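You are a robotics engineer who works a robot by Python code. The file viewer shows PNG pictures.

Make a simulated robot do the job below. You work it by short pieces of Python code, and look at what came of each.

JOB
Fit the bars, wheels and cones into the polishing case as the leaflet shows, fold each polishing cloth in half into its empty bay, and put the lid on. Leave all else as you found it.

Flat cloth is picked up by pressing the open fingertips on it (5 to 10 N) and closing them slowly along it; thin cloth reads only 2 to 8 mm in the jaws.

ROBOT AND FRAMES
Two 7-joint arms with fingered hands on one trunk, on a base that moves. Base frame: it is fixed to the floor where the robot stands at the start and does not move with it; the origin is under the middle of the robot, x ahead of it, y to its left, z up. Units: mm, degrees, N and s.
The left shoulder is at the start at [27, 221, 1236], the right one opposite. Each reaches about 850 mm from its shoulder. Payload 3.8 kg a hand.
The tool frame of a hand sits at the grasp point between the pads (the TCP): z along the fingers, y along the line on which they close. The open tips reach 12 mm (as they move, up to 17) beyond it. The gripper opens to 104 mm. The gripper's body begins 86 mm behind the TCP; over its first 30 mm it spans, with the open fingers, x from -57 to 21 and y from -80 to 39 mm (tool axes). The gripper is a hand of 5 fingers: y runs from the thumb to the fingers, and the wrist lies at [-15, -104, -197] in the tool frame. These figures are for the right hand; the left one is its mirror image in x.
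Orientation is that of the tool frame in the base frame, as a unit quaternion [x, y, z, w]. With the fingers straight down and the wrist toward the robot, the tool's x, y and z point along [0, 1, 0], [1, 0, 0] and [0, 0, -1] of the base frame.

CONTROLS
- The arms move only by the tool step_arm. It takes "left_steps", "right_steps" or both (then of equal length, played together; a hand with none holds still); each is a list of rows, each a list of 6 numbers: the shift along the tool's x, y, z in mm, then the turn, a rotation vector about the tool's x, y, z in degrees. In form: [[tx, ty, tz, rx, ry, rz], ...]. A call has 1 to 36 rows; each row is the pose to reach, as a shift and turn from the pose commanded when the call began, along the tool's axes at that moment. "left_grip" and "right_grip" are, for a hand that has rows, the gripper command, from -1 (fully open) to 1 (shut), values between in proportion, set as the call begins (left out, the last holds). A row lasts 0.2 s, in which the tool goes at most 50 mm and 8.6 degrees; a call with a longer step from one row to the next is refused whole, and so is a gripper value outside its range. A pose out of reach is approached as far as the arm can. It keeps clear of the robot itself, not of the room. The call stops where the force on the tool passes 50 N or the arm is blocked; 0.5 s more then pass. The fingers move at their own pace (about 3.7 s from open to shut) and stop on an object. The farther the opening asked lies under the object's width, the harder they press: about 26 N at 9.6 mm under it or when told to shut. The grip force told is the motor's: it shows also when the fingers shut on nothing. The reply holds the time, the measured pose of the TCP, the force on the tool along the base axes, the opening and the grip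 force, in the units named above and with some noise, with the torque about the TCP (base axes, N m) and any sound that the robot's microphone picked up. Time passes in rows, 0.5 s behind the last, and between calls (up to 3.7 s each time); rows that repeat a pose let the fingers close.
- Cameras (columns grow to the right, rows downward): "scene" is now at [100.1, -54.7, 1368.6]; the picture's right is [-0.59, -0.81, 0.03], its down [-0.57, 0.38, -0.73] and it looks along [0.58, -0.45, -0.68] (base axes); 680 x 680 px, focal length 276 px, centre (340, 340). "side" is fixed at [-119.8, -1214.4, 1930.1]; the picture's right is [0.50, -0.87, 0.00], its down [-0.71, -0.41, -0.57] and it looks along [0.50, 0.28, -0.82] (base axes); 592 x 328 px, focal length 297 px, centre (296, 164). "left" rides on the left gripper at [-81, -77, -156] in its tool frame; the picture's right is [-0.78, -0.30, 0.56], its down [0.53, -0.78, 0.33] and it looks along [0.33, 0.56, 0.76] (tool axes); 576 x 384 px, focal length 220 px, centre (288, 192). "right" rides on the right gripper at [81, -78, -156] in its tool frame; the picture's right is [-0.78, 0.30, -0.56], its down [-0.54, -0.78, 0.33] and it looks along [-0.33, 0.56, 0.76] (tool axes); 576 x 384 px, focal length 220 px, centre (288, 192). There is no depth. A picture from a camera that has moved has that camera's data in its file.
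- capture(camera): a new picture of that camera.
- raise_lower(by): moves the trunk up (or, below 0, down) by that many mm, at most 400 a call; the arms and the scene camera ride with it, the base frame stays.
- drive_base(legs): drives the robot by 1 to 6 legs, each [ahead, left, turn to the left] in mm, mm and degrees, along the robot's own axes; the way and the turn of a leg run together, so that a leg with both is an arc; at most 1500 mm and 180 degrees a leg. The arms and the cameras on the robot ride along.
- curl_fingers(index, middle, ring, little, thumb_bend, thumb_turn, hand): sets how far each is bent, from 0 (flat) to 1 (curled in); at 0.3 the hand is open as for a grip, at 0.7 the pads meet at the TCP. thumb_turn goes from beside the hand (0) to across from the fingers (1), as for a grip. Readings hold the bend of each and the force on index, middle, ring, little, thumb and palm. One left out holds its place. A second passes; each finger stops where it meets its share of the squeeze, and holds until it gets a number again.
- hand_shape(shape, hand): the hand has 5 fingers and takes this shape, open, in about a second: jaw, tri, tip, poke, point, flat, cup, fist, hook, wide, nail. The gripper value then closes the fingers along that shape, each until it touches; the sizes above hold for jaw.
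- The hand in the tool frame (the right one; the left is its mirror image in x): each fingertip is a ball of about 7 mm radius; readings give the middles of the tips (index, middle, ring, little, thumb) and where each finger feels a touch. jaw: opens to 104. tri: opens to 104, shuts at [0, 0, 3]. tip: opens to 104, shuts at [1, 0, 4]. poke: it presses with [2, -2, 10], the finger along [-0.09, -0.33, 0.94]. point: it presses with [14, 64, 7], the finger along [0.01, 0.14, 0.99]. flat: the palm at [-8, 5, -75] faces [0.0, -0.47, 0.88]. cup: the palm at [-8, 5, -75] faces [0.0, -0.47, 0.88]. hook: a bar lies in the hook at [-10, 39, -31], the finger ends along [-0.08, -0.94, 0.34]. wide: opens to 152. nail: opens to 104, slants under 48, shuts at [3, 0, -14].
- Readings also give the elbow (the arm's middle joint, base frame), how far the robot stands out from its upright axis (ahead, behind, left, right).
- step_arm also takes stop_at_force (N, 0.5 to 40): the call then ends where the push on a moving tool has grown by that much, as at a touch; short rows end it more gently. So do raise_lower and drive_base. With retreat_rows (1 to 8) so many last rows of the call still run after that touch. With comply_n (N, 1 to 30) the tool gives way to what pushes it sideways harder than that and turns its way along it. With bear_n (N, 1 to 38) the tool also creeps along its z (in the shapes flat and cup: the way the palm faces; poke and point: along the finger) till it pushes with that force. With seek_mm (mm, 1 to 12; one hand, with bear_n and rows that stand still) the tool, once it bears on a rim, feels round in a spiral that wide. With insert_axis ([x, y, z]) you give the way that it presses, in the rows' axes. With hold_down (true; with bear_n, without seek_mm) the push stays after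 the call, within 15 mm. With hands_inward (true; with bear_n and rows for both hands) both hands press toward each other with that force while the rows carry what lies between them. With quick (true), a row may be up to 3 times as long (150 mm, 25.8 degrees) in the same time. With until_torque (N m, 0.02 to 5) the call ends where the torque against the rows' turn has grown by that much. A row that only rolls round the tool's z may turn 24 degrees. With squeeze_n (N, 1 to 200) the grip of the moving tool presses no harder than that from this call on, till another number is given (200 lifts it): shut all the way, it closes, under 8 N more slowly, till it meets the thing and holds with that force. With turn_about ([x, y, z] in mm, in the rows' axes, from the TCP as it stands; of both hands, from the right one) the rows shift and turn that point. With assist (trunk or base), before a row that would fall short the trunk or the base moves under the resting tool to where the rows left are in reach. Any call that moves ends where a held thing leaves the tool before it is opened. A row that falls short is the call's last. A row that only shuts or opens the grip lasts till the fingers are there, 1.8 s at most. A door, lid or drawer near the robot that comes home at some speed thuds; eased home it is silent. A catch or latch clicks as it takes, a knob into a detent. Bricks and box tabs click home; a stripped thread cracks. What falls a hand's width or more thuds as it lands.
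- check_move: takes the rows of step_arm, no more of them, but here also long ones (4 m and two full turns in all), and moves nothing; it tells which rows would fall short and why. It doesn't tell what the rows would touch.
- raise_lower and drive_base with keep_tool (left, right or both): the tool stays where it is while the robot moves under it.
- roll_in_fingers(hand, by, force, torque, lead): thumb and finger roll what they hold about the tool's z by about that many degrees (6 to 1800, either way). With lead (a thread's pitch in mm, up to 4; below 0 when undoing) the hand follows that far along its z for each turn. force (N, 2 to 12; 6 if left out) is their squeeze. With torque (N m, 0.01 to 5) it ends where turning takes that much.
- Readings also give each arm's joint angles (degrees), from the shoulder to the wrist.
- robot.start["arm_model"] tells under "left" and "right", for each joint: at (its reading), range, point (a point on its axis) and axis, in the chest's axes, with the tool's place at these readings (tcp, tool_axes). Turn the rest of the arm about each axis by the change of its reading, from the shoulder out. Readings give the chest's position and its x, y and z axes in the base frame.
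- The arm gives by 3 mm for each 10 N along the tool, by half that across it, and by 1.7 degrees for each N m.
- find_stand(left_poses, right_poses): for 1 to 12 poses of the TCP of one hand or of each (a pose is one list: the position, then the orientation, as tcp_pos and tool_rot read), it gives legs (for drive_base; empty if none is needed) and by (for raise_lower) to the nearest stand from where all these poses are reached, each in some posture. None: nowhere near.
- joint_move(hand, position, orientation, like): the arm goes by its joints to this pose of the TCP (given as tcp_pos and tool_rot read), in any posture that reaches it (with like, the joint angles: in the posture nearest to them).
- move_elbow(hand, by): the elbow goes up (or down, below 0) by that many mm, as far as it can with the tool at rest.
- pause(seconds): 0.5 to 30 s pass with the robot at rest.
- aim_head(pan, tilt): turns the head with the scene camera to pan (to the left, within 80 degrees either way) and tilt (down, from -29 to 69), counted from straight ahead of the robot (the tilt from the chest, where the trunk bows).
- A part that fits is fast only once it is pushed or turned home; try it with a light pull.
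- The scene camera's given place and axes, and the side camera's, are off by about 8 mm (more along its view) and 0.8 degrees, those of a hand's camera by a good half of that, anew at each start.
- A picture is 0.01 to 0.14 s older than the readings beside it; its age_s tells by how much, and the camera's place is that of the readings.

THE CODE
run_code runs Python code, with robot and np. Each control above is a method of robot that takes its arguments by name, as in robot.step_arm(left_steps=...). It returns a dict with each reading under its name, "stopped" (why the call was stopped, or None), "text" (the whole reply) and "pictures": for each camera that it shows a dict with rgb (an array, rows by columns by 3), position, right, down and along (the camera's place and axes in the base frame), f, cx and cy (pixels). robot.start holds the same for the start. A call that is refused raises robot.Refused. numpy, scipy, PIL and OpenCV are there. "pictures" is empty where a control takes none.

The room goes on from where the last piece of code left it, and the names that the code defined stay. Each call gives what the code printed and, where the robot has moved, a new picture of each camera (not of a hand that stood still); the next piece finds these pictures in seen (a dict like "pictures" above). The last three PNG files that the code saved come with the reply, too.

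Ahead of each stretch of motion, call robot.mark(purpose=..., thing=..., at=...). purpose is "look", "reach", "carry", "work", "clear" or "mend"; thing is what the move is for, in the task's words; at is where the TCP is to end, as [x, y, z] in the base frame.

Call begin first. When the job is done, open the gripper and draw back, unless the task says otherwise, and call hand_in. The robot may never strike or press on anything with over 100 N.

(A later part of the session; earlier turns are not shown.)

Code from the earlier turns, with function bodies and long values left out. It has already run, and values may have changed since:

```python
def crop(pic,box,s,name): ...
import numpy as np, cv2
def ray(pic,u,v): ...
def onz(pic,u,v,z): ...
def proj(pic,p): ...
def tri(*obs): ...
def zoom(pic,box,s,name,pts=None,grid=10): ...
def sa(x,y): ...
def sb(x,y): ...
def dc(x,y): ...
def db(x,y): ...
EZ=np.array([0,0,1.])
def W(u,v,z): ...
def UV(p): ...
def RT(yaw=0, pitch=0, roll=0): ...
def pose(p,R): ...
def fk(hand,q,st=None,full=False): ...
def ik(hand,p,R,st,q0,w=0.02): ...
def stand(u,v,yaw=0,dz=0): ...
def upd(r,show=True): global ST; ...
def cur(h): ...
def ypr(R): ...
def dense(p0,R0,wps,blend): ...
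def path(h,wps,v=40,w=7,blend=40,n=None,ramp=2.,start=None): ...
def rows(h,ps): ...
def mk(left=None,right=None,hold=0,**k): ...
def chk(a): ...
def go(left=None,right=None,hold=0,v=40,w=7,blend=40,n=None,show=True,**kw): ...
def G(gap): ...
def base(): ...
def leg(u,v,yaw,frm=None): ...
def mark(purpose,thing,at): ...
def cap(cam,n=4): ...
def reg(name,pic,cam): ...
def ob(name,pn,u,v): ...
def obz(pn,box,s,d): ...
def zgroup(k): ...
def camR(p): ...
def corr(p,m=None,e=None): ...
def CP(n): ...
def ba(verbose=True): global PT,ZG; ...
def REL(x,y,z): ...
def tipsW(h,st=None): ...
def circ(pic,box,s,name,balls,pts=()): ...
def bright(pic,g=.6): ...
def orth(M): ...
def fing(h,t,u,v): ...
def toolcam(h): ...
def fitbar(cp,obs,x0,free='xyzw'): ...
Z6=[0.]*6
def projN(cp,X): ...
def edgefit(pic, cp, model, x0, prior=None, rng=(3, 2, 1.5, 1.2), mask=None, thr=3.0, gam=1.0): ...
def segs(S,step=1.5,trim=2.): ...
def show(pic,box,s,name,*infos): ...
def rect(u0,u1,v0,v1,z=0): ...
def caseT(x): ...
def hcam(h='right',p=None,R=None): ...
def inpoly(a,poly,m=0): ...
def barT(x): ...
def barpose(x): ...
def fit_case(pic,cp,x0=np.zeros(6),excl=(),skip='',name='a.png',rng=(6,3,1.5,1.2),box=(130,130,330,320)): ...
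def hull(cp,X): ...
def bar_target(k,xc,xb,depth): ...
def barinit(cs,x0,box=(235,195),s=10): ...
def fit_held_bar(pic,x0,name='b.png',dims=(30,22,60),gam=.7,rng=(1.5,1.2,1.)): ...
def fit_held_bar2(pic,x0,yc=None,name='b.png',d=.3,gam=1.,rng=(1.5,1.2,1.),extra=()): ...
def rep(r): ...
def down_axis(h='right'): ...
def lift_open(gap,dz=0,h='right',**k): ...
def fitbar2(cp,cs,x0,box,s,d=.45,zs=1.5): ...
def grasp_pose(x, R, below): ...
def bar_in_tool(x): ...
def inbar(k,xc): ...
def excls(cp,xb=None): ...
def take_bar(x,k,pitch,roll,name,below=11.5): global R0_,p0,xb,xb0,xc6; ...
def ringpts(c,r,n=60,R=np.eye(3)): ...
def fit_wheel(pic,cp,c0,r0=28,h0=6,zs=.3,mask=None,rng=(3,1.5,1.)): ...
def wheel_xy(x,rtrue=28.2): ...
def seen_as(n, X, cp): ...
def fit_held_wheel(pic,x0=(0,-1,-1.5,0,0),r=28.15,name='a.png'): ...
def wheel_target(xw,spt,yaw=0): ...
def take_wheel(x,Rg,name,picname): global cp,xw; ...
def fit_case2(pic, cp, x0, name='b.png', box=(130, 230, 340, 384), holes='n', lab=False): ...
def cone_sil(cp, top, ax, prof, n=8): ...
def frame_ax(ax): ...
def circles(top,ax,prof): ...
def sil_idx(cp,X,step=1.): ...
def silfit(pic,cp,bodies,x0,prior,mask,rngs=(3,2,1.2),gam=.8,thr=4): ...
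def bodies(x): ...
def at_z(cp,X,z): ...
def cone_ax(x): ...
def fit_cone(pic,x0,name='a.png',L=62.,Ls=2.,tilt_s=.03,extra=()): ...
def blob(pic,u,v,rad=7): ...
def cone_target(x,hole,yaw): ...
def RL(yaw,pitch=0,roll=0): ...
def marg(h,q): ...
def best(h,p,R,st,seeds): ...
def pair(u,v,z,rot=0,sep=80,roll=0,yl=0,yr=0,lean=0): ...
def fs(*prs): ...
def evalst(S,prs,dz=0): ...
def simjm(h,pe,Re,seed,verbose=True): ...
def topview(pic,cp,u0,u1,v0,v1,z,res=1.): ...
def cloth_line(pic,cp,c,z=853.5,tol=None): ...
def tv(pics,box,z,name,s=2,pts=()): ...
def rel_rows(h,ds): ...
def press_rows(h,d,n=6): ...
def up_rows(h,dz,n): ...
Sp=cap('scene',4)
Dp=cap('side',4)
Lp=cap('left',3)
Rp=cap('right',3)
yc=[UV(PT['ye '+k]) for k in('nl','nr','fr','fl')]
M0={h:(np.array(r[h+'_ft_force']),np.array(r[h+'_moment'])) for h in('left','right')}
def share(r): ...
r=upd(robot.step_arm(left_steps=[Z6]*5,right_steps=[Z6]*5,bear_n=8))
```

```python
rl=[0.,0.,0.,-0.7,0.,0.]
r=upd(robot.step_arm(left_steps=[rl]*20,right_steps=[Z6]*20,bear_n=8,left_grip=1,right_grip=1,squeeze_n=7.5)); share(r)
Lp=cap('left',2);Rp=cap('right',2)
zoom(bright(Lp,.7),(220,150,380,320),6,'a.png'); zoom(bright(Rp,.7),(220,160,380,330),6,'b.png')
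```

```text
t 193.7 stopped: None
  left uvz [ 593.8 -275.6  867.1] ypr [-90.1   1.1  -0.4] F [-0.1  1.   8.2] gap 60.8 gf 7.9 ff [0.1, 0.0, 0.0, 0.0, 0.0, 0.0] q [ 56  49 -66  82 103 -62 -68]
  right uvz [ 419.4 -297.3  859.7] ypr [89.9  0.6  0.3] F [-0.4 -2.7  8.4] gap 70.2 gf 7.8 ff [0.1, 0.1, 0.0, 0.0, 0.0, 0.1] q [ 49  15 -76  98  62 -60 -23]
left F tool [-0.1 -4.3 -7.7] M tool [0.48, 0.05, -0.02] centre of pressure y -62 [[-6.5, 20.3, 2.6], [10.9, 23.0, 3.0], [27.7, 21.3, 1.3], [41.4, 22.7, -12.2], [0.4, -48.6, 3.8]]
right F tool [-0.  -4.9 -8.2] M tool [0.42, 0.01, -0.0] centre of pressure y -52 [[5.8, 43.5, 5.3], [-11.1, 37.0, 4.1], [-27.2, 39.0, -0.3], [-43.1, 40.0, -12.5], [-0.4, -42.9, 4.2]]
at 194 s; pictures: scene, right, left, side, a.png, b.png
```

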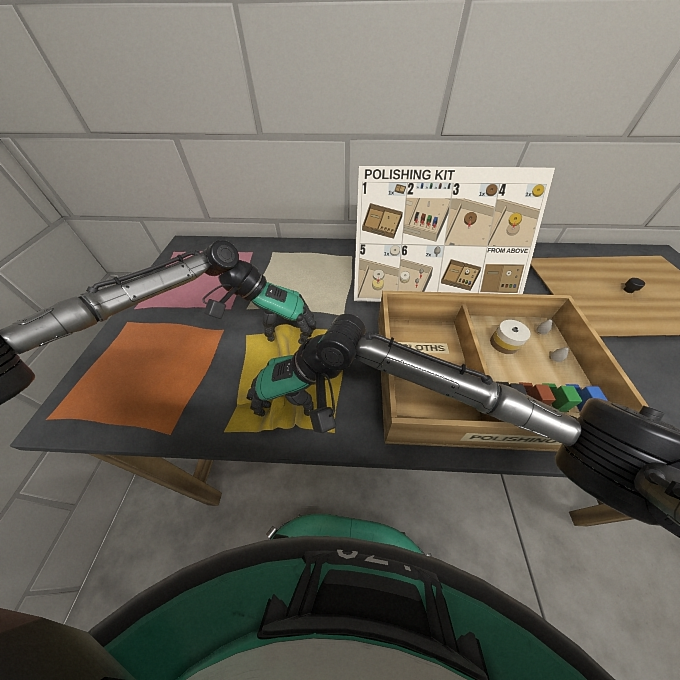

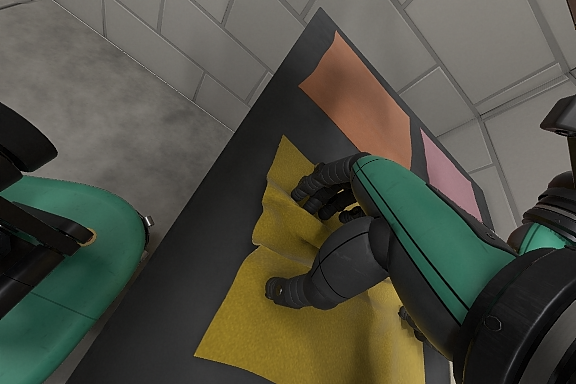

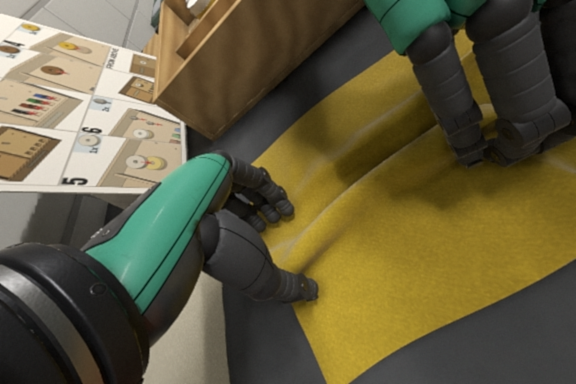

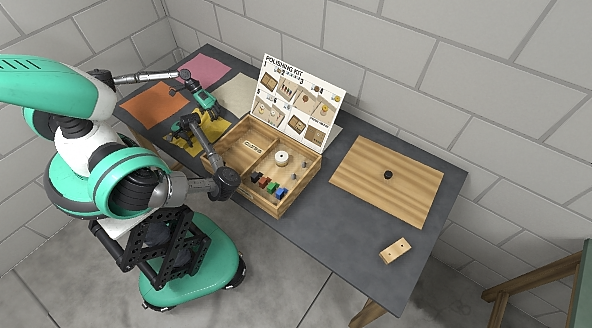

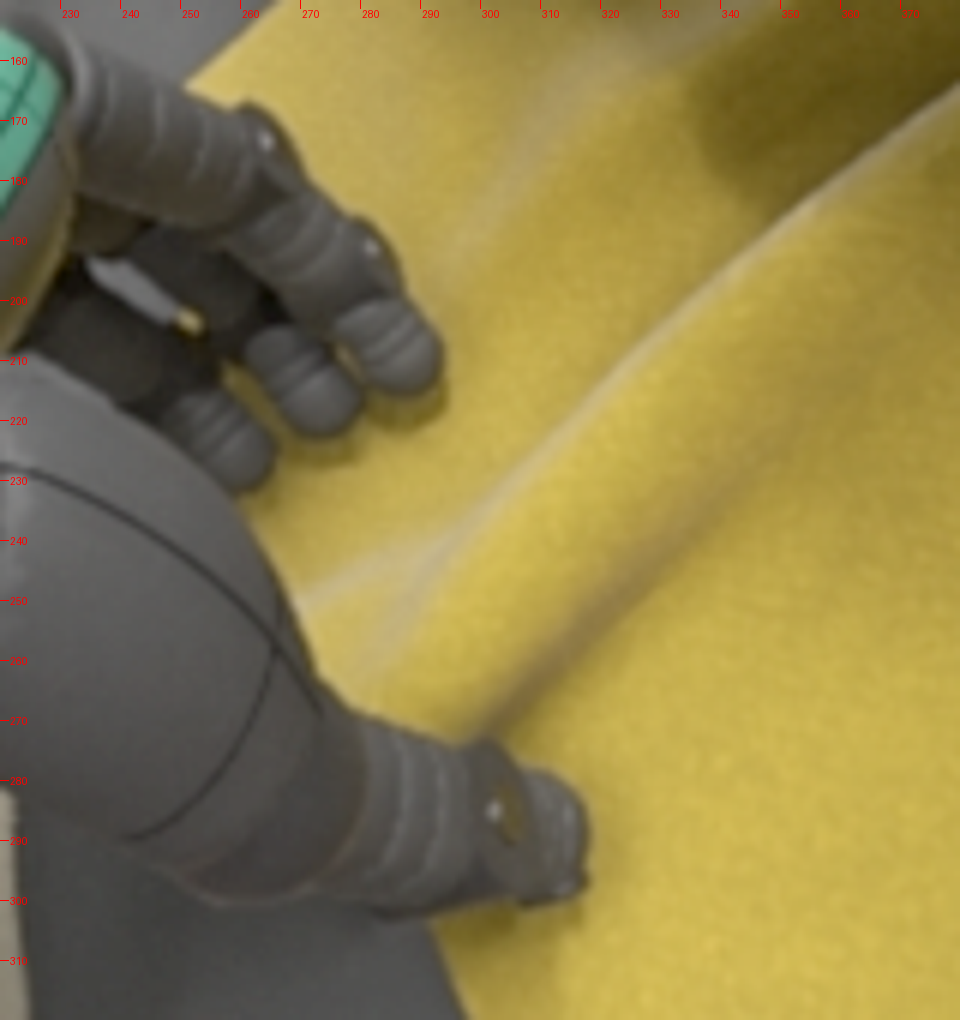

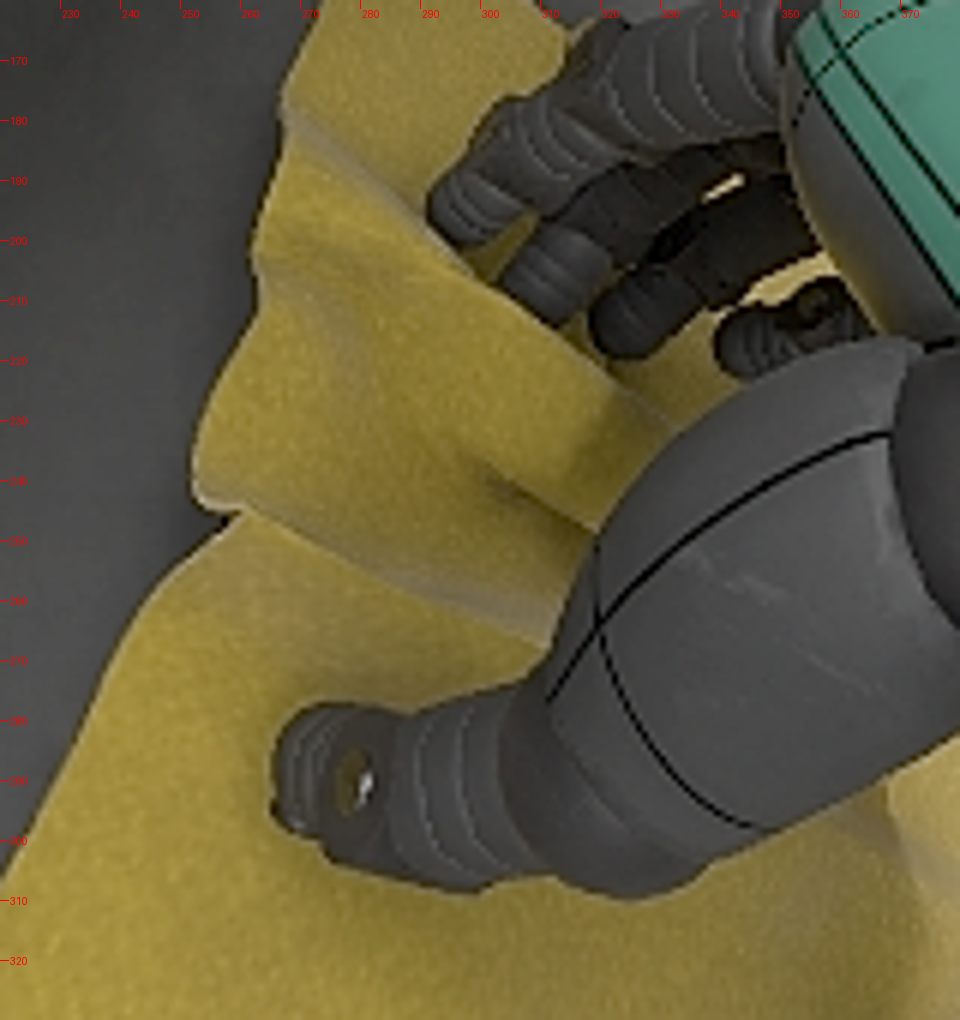

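```python
def rp(d,n): return [[0.,0.,0.,float(-d),0.,0.]]*n
r=upd(robot.step_arm(left_steps=rp(-1.8,3),right_steps=rp(-1.0,3),bear_n=8)); share(r)
r=upd(robot.step_arm(left_steps=rp(0,6),right_steps=rp(0,6),bear_n=8,left_grip=G(30),right_grip=G(30),squeeze_n=25)); share(r)
Lp=cap('left',2);Rp=cap('right',2)
zoom(bright(Lp,.7),(220,150,380,320),6,'a.png'); zoom(bright(Rp,.7),(220,160,380,330),6,'b.png')
```

```text
t 194.9 stopped: None
  left uvz [ 594.3 -277.2  866.8] ypr [-90.   -0.3  -0.4] F [-0.6  2.   7.5] gap 54.0 gf 7.3 ff [0.0, 0.1, 0.1, 0.1, 0.1, 0.1] q [ 57  49 -66  82 101 -63 -66]
  right uvz [ 419.4 -297.   859.7] ypr [89.9  0.1  0.1] F [-0.3 -2.9  7.4] gap 51.3 gf 7.9 ff [0.1, 0.0, 0.0, 0.0, 0.1, 0.1] q [ 49  15 -76  98  62 -61 -23]
left F tool [-0.9 -2.  -7.9] M tool [0.24, -0.04, 0.0] centre of pressure y -30 [[-6.1, 18.4, 3.1], [10.3, 20.6, 3.2], [26.8, 17.7, 1.5], [42.3, 20.2, -12.7], [-0.6, -43.3, 3.9]]
right F tool [-0.  -4.4 -7.4] M tool [0.24, -0.01, 0.01] centre of pressure y -32 [[6.3, 37.1, 3.9], [-10.7, 28.0, 3.0], [-27.3, 30.8, 0.2], [-43.1, 35.9, -12.3], [-0.2, -32.9, 3.0]]
t 196.7 stopped: None
  left uvz [ 593.7 -280.9  866.7] ypr [-90.1   0.3  -0.6] F [-0.1 -1.7  7.7] gap 3.8 gf 0.8 ff [0.1, 0.0, 0.0, 0.1, 0.2, 0.1] q [ 56  49 -66  82 101 -62 -66]
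  right uvz [ 418.9 -294.2  858.8] ypr [89.8  1.   0.1] F [0.2 2.1 7.1] gap 19.4 gf 0.6 ff [0.4, 0.0, 0.0, 0.0, 0.0, 0.0] q [ 49  15 -76  97  62 -60 -23]
  extra {'right_touch': [[8.9, 19.9, 11.8], None, None, None, None]}
left F tool [-0.4  4.9 -9.3] M tool [0.09, 0.09, 0.02] centre of pressure y -10 [[-6.1, -0.7, 2.3], [11.3, -0.1, 3.8], [27.6, -0.6, 0.0], [41.8, 0.8, -12.3], [-1.1, -16.9, 2.2]]
right F tool [-0.9  1.7 -9.2] M tool [-0.2, 0.02, 0.02] centre of pressure y 22 [[4.4, 18.8, 3.3], [-11.6, 9.9, 3.6], [-27.1, 12.6, 0.1], [-41.9, 29.9, -11.3], [-0.5, -11.1, 1.0]]
at 197 s; pictures: scene, right, left, side, a.png, b.png
```

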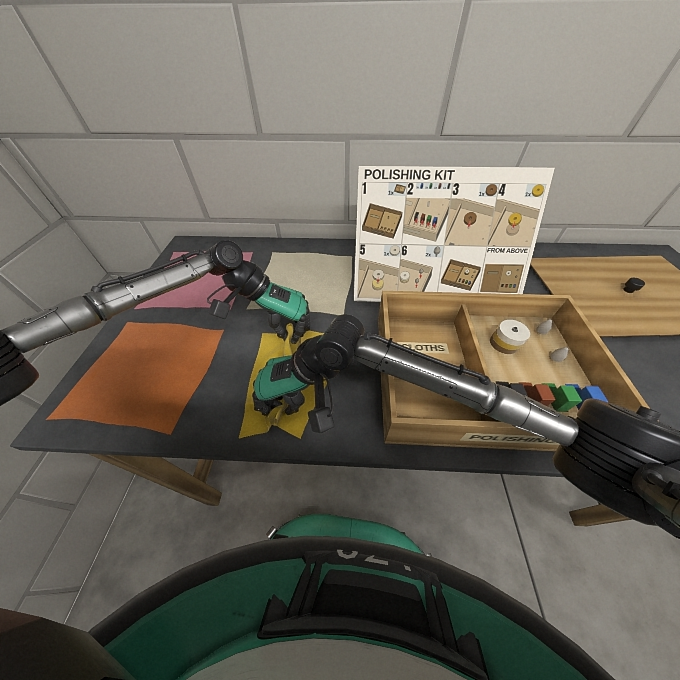

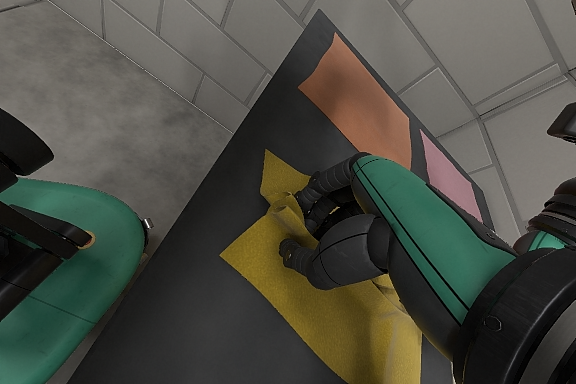

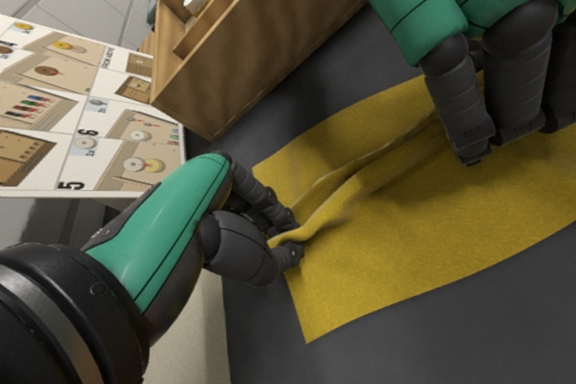

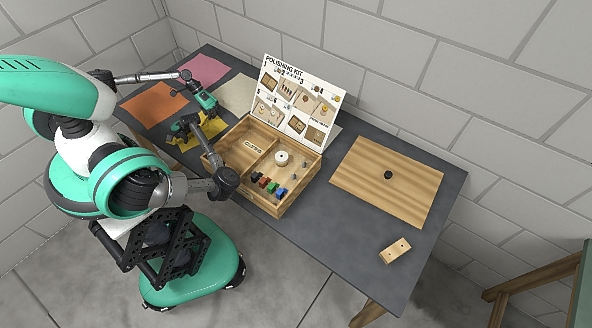

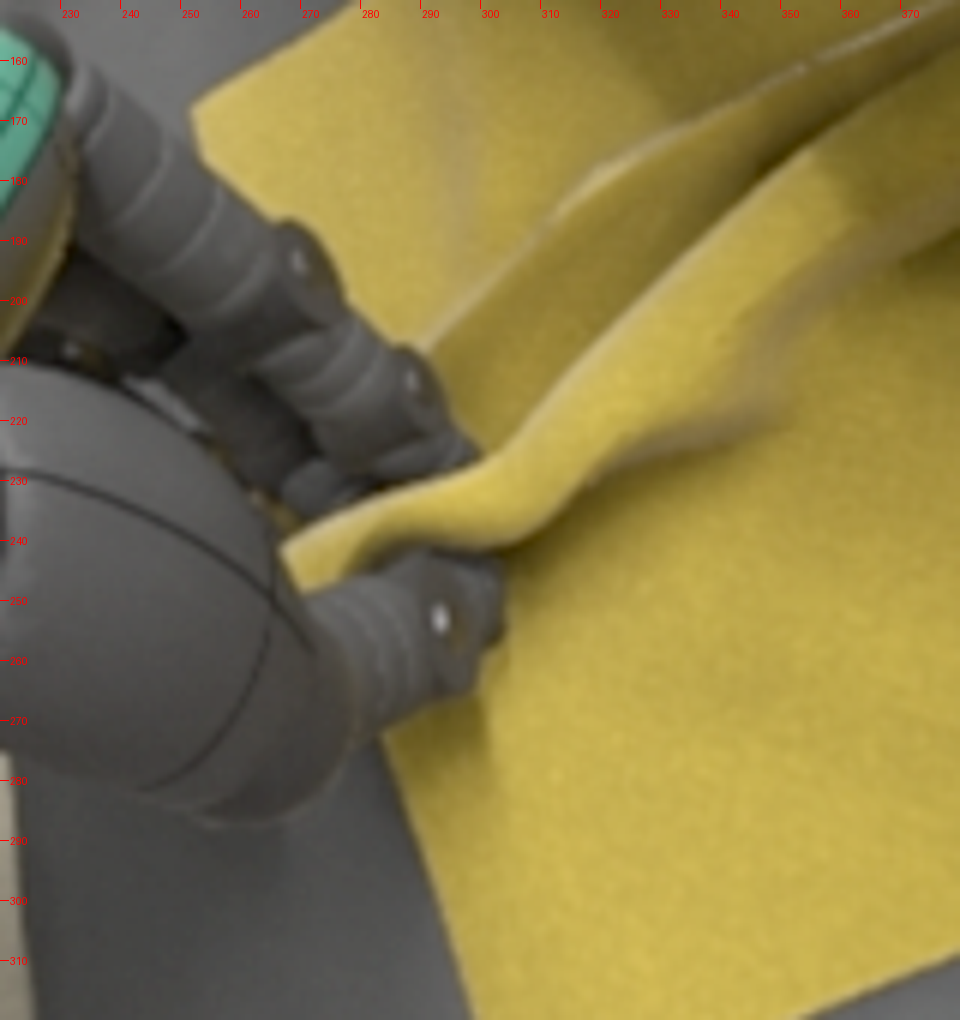

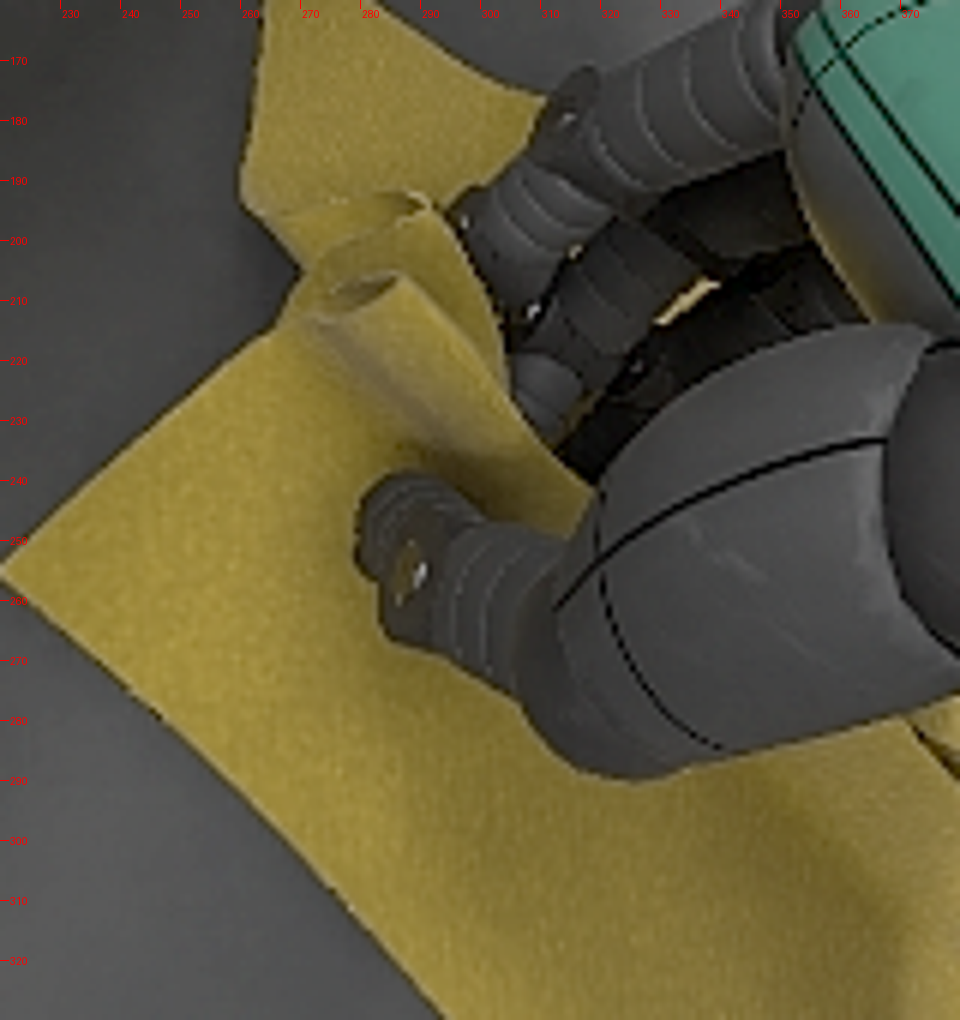

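```python
def topshow(box=(350,660,-440,-120),pts=()):
    global Sp,Dp,Lp,Rp
    Sp=cap('scene',3); Dp=cap('side',3); Lp=cap('left',2); Rp=cap('right',2); Sp['cam']='scene'; Dp['cam']='side'
    hp=[UV(cur(h)[0]) for h in('left','right')]
    tv([(bright(Sp,.8),corr(Sp)),(bright(Dp,.8),corr(Dp))],box,853.5,'a.png',pts=list(pts))
    cl=hcam('left'); cr=hcam('right'); cl['position']=cl['position']-1.*EZ; cr['position']=cr['position']+6*EZ
    tv([(bright(Lp,.8),cl),(bright(Rp,.8),cr)],box,853.5,'b.png',pts=list(pts)+hp)
r=upd(robot.step_arm(left_steps=rp(0.3,18),right_steps=rp(0,18),bear_n=6,left_grip=-1,right_grip=-1)); share(r)
topshow(pts=yc)
```

```text
t 200.8 stopped: None
  left uvz [ 593.4 -280.2  866.2] ypr [-90.2   1.4  -0.4] F [ 0.2 -0.7  8.2] gap 94.0 gf 0.0 ff [0.0, 0.0, 0.0, 0.0, 0.1, 0.0] q [ 56  49 -66  82 102 -62 -67]
  right uvz [ 418.5 -294.5  858.9] ypr [90.1  0.7  0.5] F [-0.9  1.4  7. ] gap 94.5 gf 0.0 ff [0.1, 0.0, 0.0, 0.0, 0.0, 0.0] q [ 49  15 -76  98  61 -60 -23]
left F tool [ 0.   3.1 -7.6] M tool [-0.42, 0.08, 0.04] centre of pressure y 56 [[-6.8, 60.0, 2.0], [11.0, 59.5, 3.8], [27.0, 60.5, 0.8], [42.3, 56.3, -19.7], [-0.8, -55.6, 0.7]]
right F tool [-0.2  0.2 -5.7] M tool [-0.26, -0.07, 0.01] centre of pressure y 46 [[5.8, 59.0, 1.3], [-10.9, 57.5, 4.2], [-27.1, 58.7, 0.0], [-42.6, 56.5, -19.0], [-0.2, -57.9, 1.9]]
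at 202 s; pictures: scene, right, left, side, a.png, b.png
```

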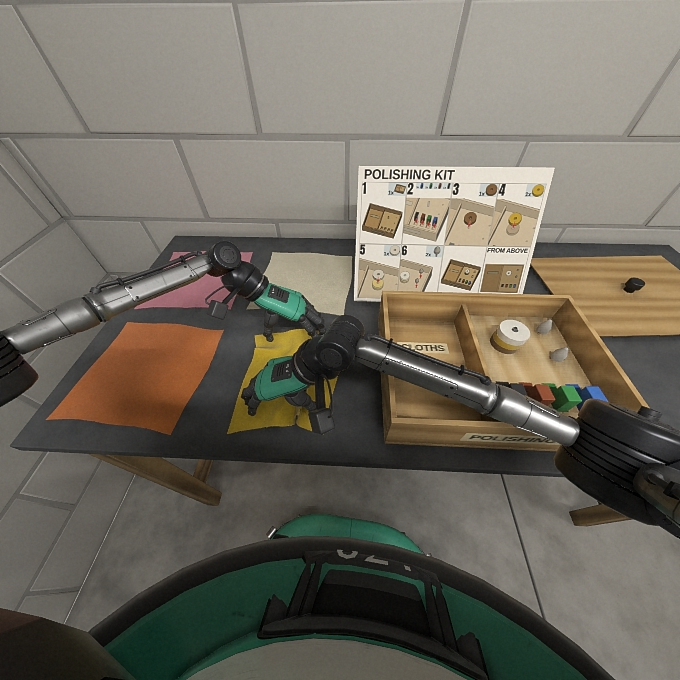

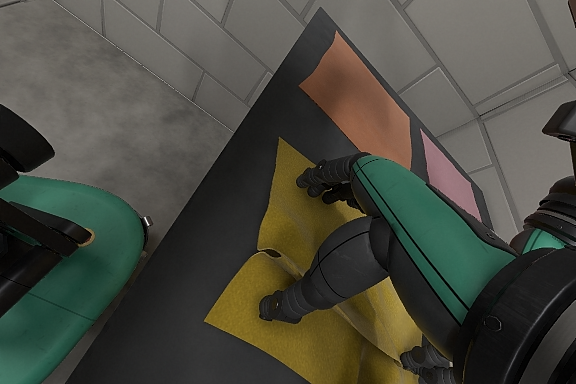

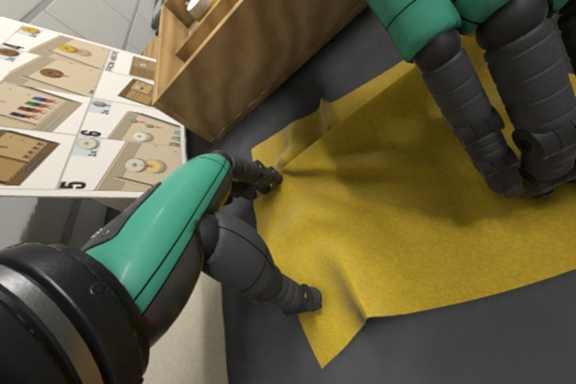

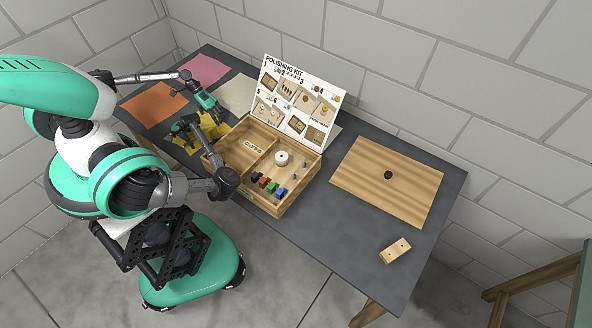

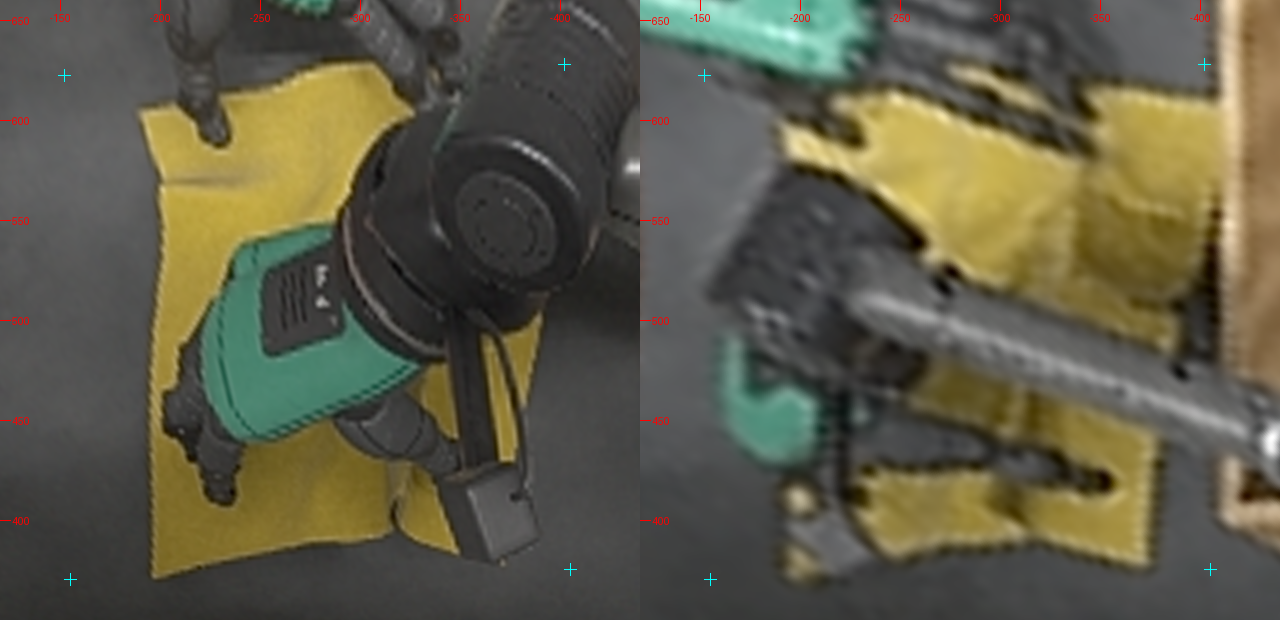

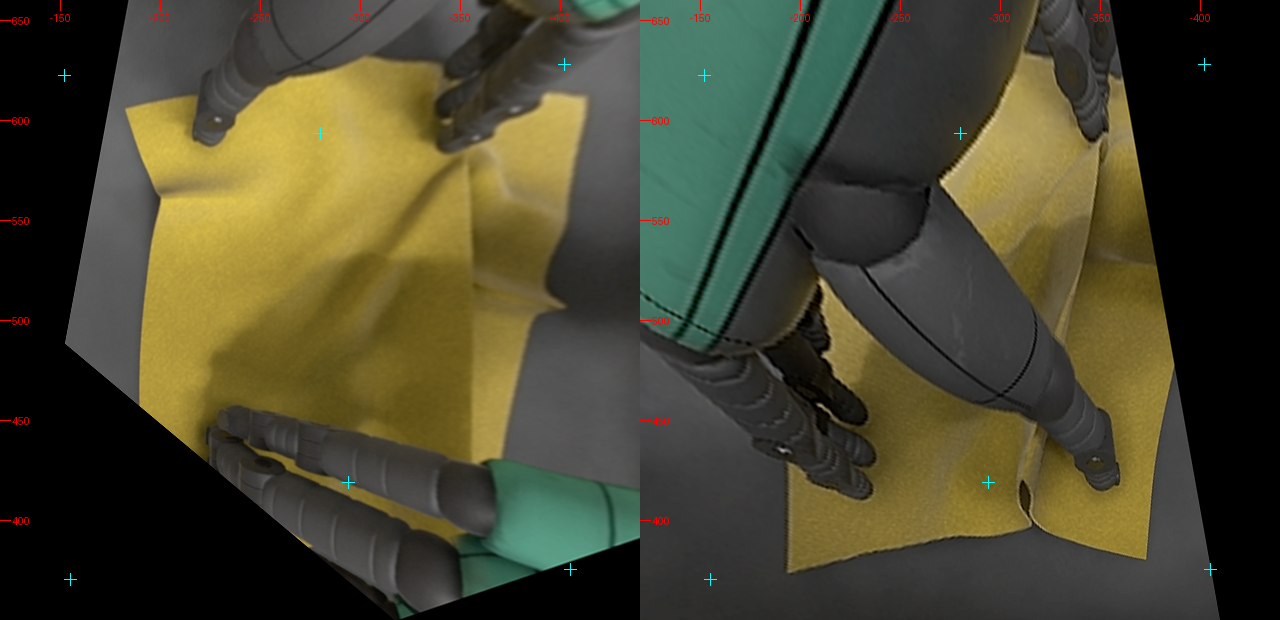

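```python
mark('mend','yellow polishing cloth',W(418,-366,864))
pl,Rl=cur('left'); pr,Rr=cur('right')
r=go(left=[(pl+30*EZ,RT(-90,1.0))],right=[(pr+4.2*EZ,RT(90,4.7))],v=12,show=False)
p,R=cur('right')
ds=[W(0,-72*s_,0) for s_ in (0,.04,.13,.26,.41,.57,.72,.85,.95,1)]
r=upd(robot.step_arm(right_steps=rel_rows('right',ds),bear_n=4))
topshow(box=(350,660,-470,-150))
```

```text
t 206.3 stopped: None
  left uvz [ 593.7 -277.4  891.2] ypr [-90.1   0.1   0.5] F [ 0.4 -0.1  0.3] gap 102.3 gf 0.2 ff [0.0, 0.0, 0.0, 0.1, 0.1, 0.0] q [ 58  50 -65  84 102 -65 -64]
  right uvz [ 418.4 -365.   863. ] ypr [90.2  4.  -0.3] F [-0.1  4.5  6.2] gap 89.1 gf 0.1 ff [0.1, 0.0, 0.1, 0.0, 0.0, 0.0] q [ 46  29 -71 106  70 -58 -31]
at 208 s; pictures: scene, right, left, side, a.png, b.png
```

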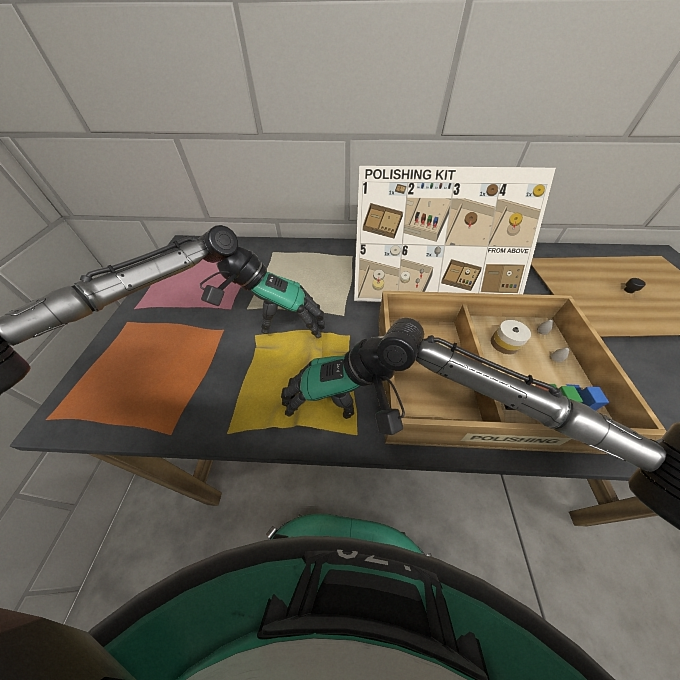

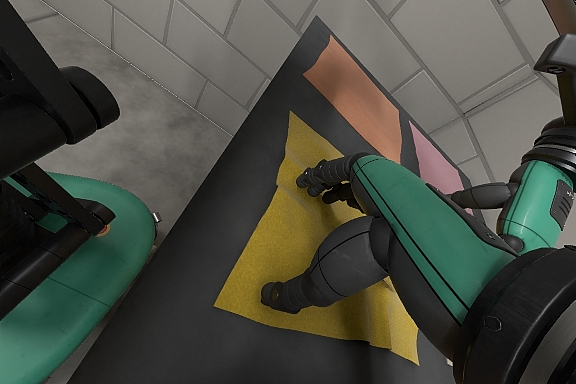

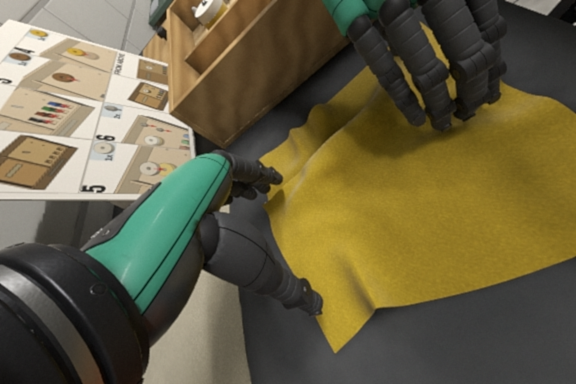

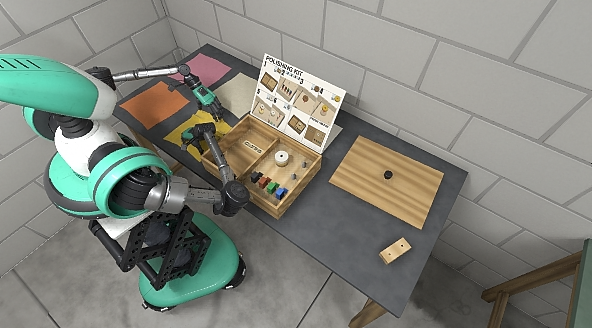

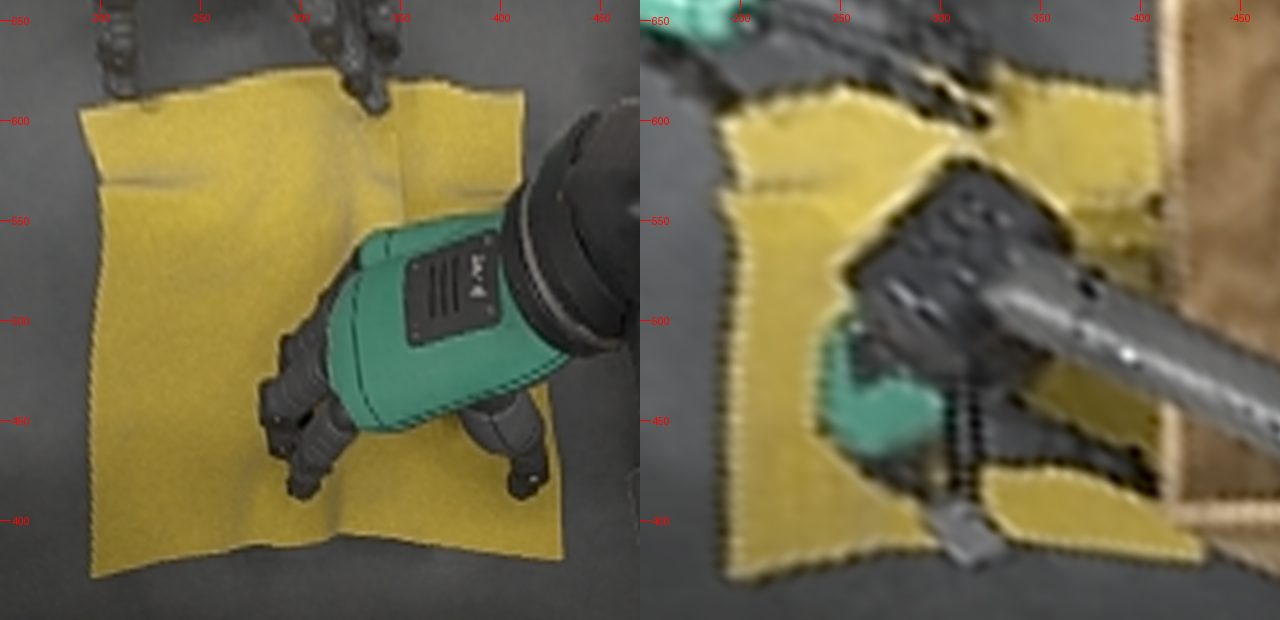

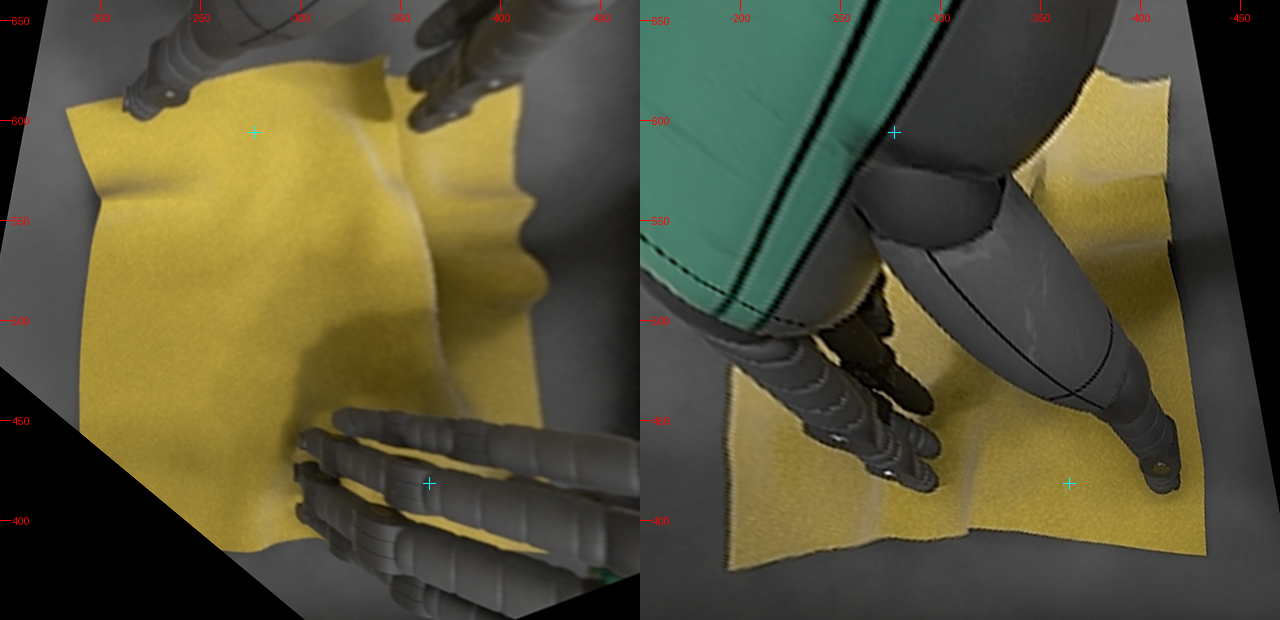

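```python
mark('mend','yellow polishing cloth',W(572,-368,871))
r=go(left=[(W(575,-328,893),RT(-90,-2)),(W(572,-333,873),RT(-90,-3))],v=20,blend=15,show=False)
prof=(0,0,0,.05,.18,.38,.6,.8,.94,1)
r=upd(robot.step_arm(left_steps=rel_rows('left',[W(3,-36,0)*s_ for s_ in prof]),right_steps=rel_rows('right',[W(-3,-16,0)*s_ for s_ in prof]),bear_n=4))
topshow(box=(350,660,-470,-150))
```

```text
t 211.8 stopped: None
  left uvz [ 575.4 -368.1  870. ] ypr [-89.7  -2.8  -0.2] F [0.5 2.6 4.7] gap 102.3 gf 0.1 ff [0.1, 0.0, 0.0, 0.0, 0.0, 0.1] q [ 59  40 -70  86  90 -61 -49]
  right uvz [ 416.4 -382.3  863. ] ypr [90.2  4.  -0.3] F [0.2 2.2 3.8] gap 89.9 gf 0.1 ff [0.2, 0.1, 0.1, 0.1, 0.0, 0.0] q [ 45  32 -70 108  71 -58 -32]
at 213 s; pictures: scene, right, left, side, a.png, b.png
```

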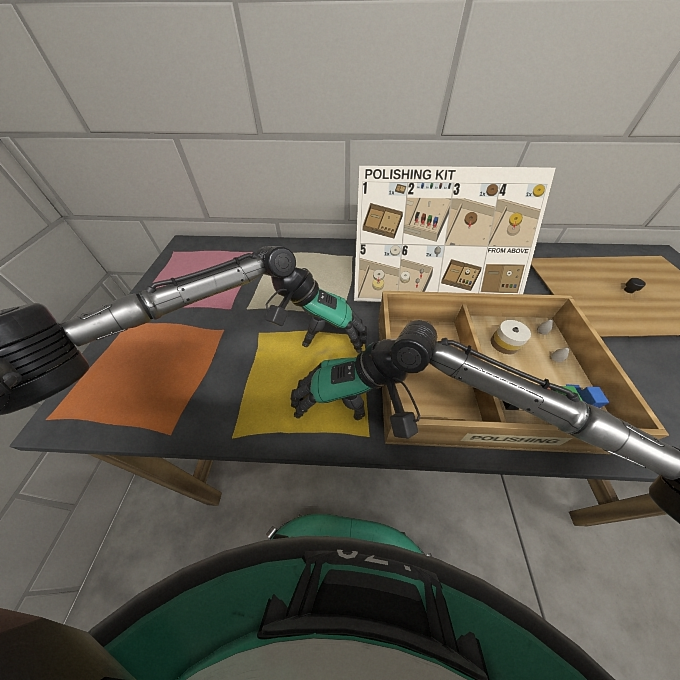

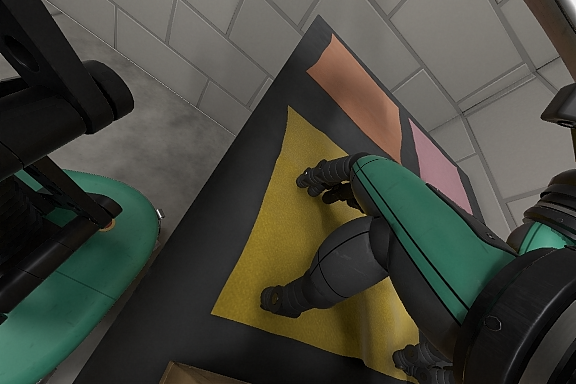

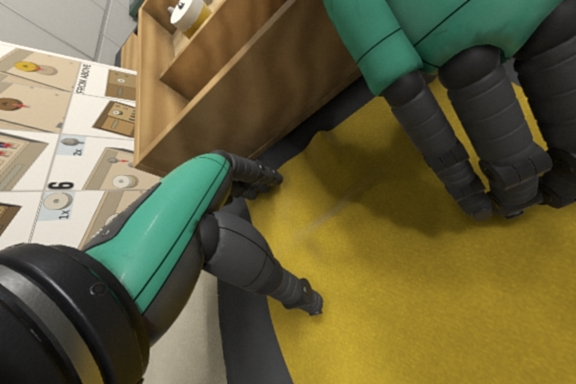

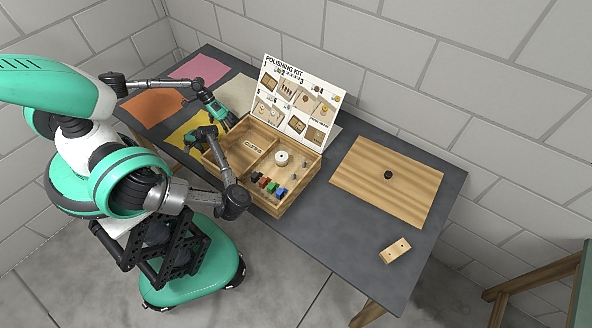

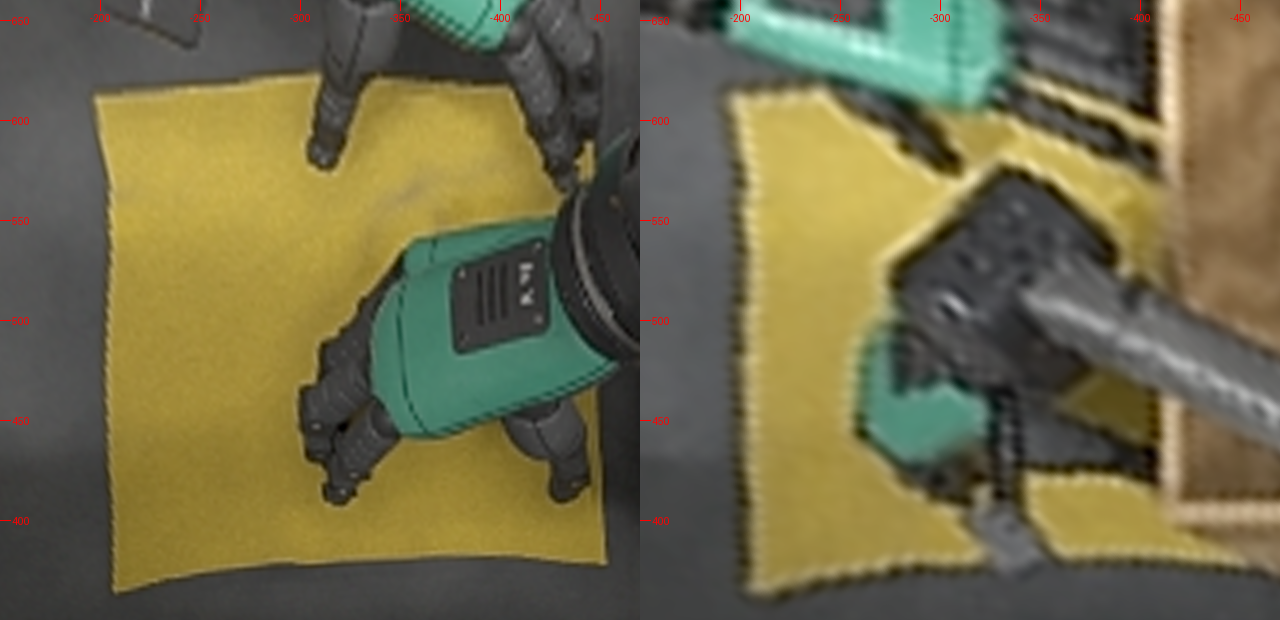

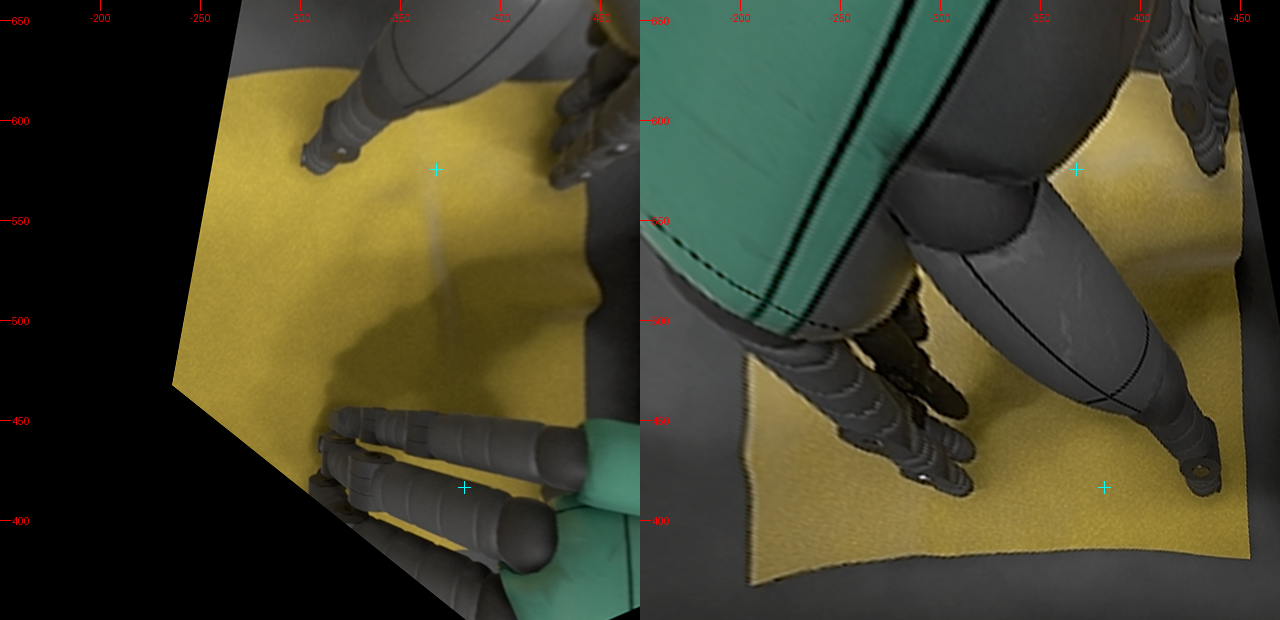

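```python
mark('reach','yellow polishing cloth',W(414,-329,860))
pl,Rl=cur('left'); pr,Rr=cur('right')
TL=W(586,-322,871); TR=W(415,-329,864)
r=go(left=[(pl+14*EZ,RT(-90,-1)),(TL+12*EZ,RT(-90,.8)),(TL,RT(-90,.8))],right=[(pr+14*EZ,RT(90,3)),(TR+12*EZ,RT(90,.2)),(TR,RT(90,.2))],v=14,blend=10,left_grip=G(74),right_grip=G(74),show=False)
M0={h:(np.array(r[h+'_ft_force']),np.array(r[h+'_moment'])) for h in('left','right')}
r=upd(robot.step_arm(left_steps=[Z6]*6,right_steps=[Z6]*6,bear_n=9)); share(r)
```

```text
t 216.9 stopped: None
  left uvz [ 585.9 -323.6  867.1] ypr [-90.1   0.7  -0.3] F [-0.   0.7  6.7] gap 73.7 gf 0.1 ff [0.0, 0.0, 0.1, 0.0, 0.0, 0.0] q [ 55  44 -65  84  96 -62 -60]
  right uvz [ 414.1 -330.2  859.3] ypr [89.7  0.2  0.1] F [-0.1 -0.2  7.6] gap 74.8 gf 0.0 ff [0.0, 0.0, 0.0, 0.1, 0.0, 0.0] q [ 48  21 -74 103  63 -61 -24]
left F tool [-0.7 -1.  -7.1] M tool [-0.18, 0.09, 0.01] centre of pressure y 25 [[-5.2, 43.9, 3.9], [11.2, 43.5, 4.1], [26.7, 43.5, 0.8], [43.1, 46.0, -13.5], [-0.3, -44.9, 3.2]]
right F tool [-0.3 -0.8 -8.4] M tool [0.05, 0.02, -0.01] centre of pressure y -6 [[5.4, 44.4, 4.2], [-11.6, 44.2, 4.2], [-27.7, 44.8, -0.1], [-42.9, 45.8, -13.6], [-0.5, -46.2, 2.4]]
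at 217 s; pictures: scene, right, left, side
```

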